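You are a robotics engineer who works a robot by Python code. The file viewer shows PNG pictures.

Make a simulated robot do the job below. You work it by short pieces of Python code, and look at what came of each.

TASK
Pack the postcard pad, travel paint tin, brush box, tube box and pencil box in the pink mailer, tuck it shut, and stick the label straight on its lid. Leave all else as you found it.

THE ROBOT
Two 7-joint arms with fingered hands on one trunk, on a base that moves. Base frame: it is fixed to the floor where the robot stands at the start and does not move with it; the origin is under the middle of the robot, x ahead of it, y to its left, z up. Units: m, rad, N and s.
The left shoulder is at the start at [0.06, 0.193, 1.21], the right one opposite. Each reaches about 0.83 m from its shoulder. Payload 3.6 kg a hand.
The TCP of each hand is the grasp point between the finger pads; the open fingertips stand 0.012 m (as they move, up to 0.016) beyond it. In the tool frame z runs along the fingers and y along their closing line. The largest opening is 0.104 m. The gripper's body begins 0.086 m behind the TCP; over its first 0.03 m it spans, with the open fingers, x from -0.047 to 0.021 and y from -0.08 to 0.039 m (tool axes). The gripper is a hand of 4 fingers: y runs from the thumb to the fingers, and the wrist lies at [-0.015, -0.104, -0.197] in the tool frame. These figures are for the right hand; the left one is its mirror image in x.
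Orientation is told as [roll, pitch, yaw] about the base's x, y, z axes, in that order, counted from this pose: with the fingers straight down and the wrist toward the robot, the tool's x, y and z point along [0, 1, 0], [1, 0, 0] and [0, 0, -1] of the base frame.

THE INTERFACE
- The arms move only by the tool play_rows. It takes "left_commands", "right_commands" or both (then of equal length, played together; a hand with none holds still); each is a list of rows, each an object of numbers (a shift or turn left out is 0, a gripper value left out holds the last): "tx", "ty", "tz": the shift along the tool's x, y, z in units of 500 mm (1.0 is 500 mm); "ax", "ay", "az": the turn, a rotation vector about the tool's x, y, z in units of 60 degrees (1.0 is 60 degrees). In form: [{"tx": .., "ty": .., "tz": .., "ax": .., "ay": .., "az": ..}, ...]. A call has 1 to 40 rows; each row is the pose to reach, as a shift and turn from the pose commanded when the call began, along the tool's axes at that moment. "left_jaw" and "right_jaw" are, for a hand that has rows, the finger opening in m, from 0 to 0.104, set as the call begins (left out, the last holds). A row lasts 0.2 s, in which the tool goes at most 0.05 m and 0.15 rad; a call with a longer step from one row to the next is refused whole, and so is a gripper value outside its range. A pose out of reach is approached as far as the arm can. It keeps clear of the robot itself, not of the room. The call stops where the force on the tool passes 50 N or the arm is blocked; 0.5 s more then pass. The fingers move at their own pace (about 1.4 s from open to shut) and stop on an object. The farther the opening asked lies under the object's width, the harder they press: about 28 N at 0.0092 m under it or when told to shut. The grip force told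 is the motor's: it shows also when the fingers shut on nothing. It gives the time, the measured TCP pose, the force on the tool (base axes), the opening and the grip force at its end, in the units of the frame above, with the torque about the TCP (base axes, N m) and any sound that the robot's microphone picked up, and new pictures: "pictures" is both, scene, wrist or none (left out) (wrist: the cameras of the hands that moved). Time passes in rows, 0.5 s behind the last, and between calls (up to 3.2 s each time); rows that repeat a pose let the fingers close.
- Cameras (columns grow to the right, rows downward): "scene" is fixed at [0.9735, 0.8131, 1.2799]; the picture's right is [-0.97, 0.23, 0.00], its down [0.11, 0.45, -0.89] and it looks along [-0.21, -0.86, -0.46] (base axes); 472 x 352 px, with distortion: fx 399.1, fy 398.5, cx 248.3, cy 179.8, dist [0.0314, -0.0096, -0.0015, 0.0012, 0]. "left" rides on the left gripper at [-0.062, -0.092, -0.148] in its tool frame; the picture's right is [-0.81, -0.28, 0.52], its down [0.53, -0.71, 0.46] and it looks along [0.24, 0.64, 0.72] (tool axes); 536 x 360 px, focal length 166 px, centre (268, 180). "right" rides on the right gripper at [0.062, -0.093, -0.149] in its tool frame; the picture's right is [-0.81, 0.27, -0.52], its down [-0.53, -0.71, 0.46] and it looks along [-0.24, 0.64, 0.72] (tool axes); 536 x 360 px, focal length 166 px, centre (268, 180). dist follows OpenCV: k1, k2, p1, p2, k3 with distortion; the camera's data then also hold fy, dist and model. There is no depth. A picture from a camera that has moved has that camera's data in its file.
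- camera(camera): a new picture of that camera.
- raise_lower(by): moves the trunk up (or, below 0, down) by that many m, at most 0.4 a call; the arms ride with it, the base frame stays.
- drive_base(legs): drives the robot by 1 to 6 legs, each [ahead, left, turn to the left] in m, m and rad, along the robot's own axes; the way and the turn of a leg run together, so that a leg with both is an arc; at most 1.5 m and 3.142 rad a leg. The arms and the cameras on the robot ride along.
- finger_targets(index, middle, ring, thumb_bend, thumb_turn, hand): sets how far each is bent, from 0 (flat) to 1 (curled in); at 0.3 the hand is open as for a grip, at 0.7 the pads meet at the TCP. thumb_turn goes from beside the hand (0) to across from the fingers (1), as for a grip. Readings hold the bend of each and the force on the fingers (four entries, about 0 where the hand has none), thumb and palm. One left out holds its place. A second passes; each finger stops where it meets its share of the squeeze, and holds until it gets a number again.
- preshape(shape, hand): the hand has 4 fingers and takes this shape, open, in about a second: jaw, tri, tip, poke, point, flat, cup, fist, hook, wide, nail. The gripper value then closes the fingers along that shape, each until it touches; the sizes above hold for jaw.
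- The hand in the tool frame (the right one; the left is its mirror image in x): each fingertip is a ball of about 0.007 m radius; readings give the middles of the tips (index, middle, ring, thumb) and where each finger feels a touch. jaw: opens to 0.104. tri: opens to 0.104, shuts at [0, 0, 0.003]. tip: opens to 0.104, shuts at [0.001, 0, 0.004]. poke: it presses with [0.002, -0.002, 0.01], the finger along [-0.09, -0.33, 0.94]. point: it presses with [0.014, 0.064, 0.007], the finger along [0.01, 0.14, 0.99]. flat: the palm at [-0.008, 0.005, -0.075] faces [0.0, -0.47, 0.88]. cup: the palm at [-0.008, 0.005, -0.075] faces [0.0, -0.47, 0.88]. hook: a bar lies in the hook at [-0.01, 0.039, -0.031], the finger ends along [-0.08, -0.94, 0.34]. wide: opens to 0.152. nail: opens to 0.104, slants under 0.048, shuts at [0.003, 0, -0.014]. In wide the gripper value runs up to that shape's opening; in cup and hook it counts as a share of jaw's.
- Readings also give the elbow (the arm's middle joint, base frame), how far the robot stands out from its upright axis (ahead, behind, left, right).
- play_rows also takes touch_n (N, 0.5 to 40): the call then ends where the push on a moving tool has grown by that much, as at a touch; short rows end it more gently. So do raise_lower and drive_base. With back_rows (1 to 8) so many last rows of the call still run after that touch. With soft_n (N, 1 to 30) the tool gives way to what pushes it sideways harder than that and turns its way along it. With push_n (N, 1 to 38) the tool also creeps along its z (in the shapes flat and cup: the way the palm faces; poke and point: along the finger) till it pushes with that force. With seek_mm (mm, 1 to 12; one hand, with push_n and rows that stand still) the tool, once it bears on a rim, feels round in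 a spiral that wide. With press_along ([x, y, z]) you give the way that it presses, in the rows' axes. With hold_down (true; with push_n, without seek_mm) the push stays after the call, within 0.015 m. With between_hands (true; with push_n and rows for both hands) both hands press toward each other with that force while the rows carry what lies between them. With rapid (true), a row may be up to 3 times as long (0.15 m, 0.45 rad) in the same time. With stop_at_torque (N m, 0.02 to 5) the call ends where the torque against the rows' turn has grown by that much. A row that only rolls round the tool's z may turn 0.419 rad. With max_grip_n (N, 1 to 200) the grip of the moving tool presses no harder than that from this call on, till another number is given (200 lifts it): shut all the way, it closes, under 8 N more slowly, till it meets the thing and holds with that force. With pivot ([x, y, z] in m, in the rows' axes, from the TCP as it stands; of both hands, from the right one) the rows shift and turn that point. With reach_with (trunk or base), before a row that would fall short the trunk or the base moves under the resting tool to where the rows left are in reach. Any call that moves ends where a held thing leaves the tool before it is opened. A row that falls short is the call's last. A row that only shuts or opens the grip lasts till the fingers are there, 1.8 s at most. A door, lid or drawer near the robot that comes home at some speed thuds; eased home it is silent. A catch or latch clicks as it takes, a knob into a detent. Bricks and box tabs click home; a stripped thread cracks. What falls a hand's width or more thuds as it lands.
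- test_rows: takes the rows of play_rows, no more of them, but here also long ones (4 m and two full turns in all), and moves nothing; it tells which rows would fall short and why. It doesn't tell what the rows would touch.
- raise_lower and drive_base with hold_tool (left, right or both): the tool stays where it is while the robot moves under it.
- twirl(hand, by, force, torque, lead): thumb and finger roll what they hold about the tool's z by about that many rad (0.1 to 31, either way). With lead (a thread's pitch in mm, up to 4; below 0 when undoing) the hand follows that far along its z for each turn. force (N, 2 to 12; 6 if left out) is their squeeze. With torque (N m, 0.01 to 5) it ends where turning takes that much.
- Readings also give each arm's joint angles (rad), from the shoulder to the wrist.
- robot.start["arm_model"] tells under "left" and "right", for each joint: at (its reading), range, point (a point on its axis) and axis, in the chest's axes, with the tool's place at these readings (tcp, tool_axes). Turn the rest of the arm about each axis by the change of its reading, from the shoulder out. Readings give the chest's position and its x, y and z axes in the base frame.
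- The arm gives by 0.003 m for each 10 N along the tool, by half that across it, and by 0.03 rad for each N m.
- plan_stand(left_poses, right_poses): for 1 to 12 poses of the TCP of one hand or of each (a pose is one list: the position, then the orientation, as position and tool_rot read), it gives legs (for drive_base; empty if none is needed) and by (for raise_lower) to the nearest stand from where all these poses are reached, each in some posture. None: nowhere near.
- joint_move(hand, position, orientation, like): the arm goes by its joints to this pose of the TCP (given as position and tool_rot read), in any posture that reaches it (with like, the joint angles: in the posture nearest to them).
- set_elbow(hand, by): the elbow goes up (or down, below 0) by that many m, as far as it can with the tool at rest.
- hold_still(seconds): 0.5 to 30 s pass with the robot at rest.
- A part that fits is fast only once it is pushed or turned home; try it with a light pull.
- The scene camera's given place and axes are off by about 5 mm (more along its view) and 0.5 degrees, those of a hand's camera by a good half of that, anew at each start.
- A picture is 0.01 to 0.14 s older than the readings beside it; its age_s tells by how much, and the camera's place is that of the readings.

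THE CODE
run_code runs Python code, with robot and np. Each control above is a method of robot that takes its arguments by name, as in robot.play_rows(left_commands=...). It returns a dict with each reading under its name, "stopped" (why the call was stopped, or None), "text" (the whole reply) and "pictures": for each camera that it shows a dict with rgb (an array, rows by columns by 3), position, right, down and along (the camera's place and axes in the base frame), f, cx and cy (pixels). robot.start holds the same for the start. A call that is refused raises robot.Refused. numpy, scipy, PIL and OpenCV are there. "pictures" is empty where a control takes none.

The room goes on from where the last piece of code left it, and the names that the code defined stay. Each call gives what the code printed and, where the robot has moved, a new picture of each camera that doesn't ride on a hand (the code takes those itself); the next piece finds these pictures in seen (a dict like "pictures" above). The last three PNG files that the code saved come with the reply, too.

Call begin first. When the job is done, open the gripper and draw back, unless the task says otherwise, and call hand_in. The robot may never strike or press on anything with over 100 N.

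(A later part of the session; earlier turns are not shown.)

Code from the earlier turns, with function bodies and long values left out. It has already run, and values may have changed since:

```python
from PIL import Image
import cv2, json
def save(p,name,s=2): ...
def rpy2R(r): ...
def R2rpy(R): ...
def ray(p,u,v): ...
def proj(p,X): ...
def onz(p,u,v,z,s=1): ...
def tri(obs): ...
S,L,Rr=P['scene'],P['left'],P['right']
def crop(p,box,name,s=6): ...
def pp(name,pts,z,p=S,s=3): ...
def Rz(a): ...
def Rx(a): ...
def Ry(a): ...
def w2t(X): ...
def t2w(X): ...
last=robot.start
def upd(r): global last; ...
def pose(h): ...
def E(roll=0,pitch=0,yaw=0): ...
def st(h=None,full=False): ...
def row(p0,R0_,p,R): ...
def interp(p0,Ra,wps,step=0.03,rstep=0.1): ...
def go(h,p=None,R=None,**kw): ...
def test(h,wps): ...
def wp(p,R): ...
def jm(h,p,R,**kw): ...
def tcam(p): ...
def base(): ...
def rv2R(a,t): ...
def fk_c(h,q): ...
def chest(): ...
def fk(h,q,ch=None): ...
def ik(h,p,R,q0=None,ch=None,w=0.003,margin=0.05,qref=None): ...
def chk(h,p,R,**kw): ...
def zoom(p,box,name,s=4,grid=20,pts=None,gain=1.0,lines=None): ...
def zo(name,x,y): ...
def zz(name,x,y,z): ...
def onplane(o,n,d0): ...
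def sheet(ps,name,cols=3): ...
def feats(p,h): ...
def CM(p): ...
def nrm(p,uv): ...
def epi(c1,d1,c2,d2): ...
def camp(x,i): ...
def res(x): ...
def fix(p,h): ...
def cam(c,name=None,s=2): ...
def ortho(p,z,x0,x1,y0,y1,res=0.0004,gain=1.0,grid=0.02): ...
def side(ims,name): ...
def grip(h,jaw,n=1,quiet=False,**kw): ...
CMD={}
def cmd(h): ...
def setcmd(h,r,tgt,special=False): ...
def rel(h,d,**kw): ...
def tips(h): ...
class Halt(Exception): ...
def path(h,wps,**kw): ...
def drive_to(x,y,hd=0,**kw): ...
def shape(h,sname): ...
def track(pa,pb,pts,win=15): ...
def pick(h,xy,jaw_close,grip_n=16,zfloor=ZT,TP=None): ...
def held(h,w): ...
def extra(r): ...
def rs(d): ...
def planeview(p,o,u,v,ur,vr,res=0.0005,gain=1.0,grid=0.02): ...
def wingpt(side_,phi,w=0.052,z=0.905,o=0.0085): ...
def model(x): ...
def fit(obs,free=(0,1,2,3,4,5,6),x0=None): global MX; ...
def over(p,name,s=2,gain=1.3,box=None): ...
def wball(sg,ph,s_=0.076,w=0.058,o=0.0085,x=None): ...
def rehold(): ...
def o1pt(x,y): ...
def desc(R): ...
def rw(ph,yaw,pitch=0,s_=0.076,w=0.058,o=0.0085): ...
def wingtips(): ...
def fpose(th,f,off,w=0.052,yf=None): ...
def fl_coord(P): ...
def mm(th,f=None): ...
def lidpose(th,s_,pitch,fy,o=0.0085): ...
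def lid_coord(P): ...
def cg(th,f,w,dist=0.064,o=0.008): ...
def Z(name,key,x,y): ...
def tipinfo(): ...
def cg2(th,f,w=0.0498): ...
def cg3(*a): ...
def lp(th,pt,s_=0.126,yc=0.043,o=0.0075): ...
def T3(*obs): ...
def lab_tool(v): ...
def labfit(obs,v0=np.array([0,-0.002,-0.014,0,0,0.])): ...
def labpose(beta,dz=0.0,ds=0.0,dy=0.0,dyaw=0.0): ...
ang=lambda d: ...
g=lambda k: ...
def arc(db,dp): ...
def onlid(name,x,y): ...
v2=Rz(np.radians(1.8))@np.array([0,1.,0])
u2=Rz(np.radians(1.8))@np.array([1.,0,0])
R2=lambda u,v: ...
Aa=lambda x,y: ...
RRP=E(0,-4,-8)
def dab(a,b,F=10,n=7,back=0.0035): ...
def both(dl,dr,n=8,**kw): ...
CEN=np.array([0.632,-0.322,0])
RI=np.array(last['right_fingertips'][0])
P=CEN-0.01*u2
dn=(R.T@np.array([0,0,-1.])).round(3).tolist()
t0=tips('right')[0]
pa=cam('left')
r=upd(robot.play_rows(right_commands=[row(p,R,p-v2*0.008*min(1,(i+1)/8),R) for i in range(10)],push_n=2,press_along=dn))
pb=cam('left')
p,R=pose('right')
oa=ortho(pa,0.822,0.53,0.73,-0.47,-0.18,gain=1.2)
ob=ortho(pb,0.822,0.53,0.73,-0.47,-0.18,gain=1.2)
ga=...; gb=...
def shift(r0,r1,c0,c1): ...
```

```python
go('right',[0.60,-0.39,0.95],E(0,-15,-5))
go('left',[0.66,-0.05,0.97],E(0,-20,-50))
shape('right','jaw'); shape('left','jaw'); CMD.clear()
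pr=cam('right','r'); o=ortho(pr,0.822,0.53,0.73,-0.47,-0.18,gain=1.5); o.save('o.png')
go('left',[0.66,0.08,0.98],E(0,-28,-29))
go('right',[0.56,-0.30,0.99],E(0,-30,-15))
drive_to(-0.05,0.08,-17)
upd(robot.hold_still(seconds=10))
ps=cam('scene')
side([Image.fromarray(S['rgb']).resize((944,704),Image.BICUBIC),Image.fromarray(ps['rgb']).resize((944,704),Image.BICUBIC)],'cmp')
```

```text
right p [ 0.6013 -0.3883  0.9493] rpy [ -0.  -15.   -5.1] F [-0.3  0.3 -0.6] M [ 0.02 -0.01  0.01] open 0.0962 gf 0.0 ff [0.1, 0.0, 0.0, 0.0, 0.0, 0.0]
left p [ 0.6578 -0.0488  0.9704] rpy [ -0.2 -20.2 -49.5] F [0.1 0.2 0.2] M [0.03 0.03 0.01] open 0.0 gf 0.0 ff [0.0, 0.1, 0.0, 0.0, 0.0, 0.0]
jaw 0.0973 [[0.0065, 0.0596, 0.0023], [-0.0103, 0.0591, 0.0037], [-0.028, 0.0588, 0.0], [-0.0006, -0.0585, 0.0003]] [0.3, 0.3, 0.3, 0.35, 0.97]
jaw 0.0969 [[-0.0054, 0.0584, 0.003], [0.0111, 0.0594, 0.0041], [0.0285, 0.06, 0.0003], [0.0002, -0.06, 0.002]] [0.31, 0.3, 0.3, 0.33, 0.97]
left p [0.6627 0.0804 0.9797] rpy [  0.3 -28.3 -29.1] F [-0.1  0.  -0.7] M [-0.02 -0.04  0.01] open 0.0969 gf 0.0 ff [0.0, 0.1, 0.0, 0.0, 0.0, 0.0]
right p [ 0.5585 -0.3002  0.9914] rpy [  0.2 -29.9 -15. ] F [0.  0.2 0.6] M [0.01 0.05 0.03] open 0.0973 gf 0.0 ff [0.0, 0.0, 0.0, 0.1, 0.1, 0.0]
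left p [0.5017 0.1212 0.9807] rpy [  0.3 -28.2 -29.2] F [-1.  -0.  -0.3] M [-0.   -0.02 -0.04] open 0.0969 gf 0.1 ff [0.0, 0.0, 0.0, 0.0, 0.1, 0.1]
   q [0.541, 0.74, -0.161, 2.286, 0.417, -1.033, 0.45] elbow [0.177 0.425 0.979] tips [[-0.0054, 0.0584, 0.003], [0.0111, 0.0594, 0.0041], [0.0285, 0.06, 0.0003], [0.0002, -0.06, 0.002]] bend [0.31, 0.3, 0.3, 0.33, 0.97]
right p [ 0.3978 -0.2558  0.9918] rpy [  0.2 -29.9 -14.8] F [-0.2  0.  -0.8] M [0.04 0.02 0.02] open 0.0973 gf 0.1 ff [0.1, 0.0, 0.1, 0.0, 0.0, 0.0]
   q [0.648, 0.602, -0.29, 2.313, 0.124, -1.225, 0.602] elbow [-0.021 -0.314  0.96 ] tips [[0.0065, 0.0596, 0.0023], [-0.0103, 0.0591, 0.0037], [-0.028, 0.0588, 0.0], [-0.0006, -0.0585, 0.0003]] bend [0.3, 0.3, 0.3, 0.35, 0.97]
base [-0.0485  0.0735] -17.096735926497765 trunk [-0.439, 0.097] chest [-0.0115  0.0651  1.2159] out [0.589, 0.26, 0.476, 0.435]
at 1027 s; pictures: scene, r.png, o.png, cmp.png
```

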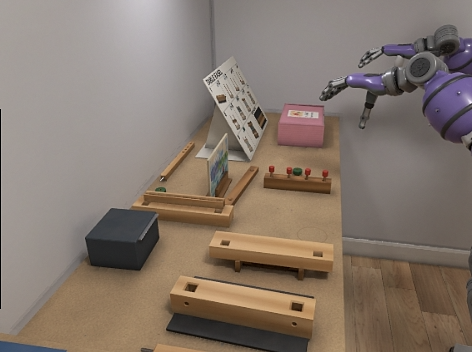

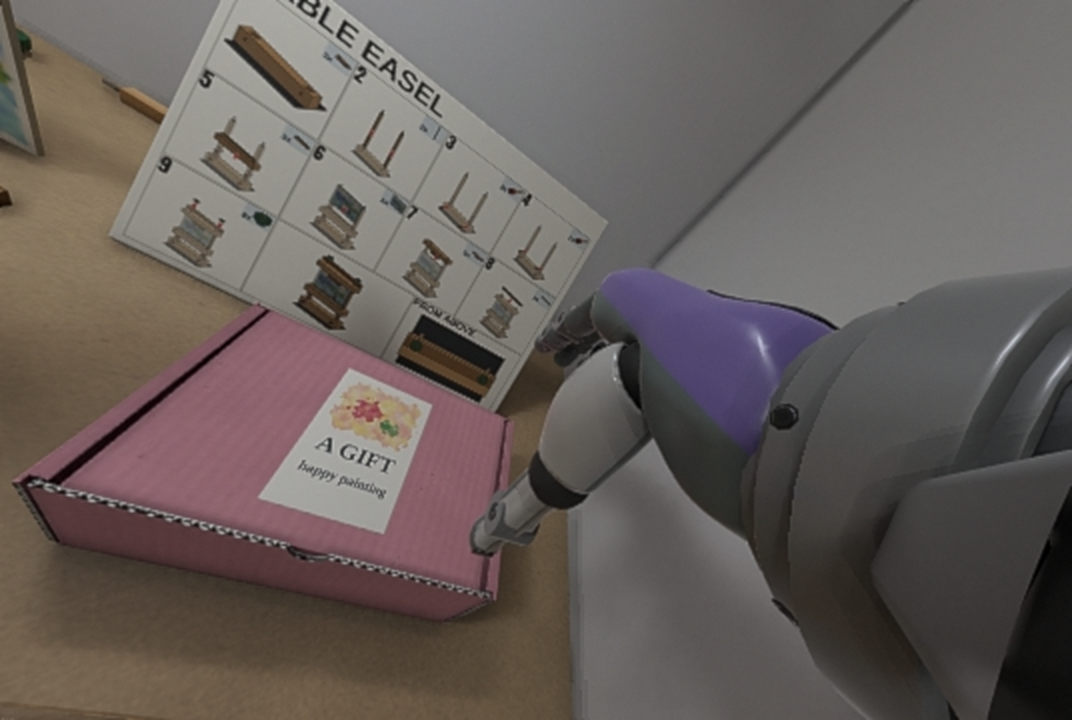

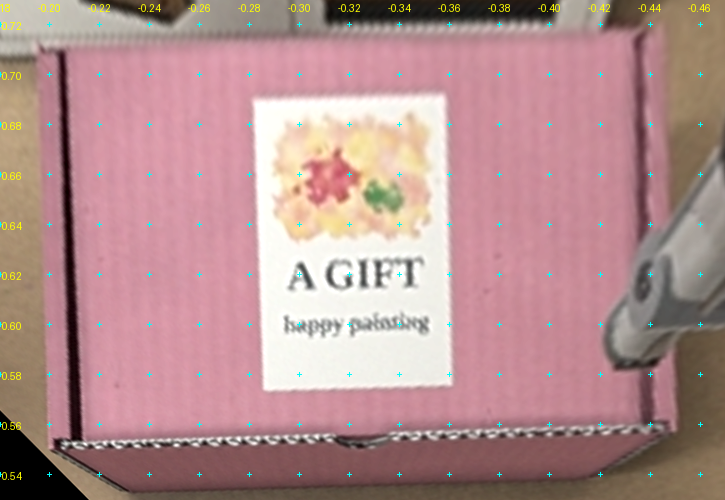

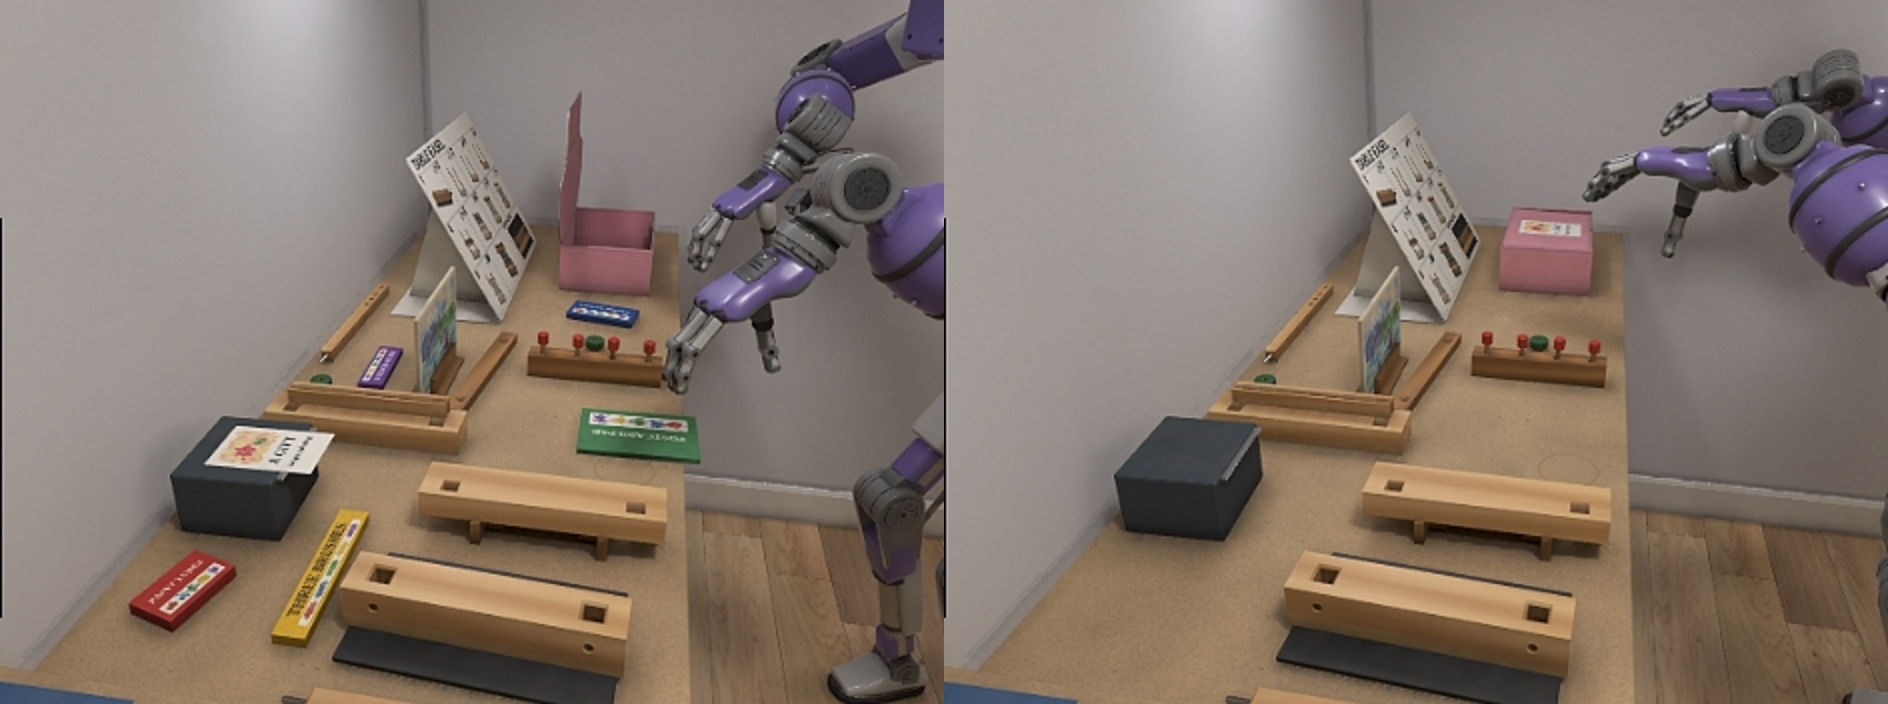

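```python
g0=cv2.cvtColor(S['rgb'],cv2.COLOR_RGB2GRAY).astype(np.float32); g1=cv2.cvtColor(ps['rgb'],cv2.COLOR_RGB2GRAY).astype(np.float32)
for n,(x0,y0,x1,y1) in dict(sheet=(195,55,270,162),painting=(205,132,232,196),rack=(262,163,328,194),bar=(228,165,260,205),rod=(158,140,196,184),wood2=(135,192,235,225),wood1=(208,232,335,280),beam=(182,274,318,350),dispenser=(84,238,150,270),mailerbase=(276,128,330,150)).items():
    w=np.eye(2,3,dtype=np.float32)
    try:
        cc,w=cv2.findTransformECC(g0[y0:y1,x0:x1],g1[y0:y1,x0:x1],w,cv2.MOTION_TRANSLATION); print(n,'shift px',w[:,2].round(2),round(cc,3))
    except Exception as e: print(n,'fail')
zoom(ps,(265,90,345,160),'s',s=10,gain=1.1,grid=0)
```

```text
sheet shift px [0.01 0.02] 0.988
painting shift px [0.01 0.04] 0.999
rack shift px [0.26 0.02] 0.977
bar shift px [-0.03  0.04] 0.999
rod shift px [-0.01 -0.02] 0.964
wood2 fail
wood1 shift px [0.   0.01] 0.999
beam shift px [0.01 0.  ] 1.0
dispenser shift px [-0.07 -0.08] 0.989
mailerbase shift px [-2.17 -0.09] 0.926
at 1027 s; pictures: s.png
```

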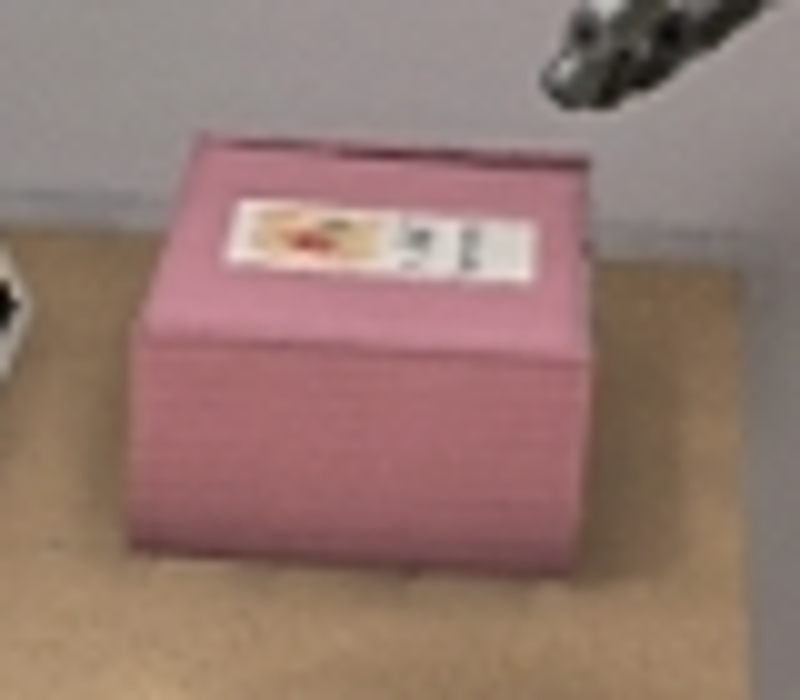

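```python
a=g1*(g0[230:330,200:340].mean()/g1[230:330,200:340].mean())
d=np.clip(np.abs(a-g0)*4,0,255).astype(np.uint8)
Image.fromarray(d).resize((944,704),Image.BICUBIC).save('d.png')
m=cv2.matchTemplate(g1[190:230,130:240],g0[198:222,145:230],cv2.TM_CCOEFF_NORMED); _,mx,_,loc=cv2.minMaxLoc(m); print('wood2 shift',loc[0]-15,loc[1]-8,round(mx,3))
```

```text
wood2 shift 0 0 0.474
at 1027 s; pictures: d.png
```

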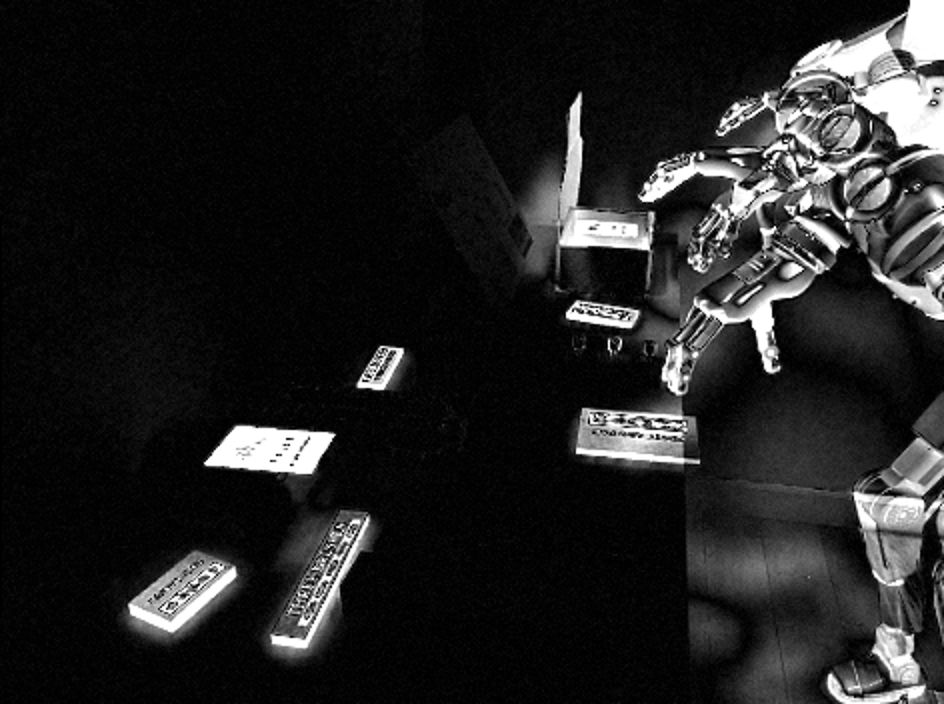

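Request:
hand_in()

```text
Handed in.
```

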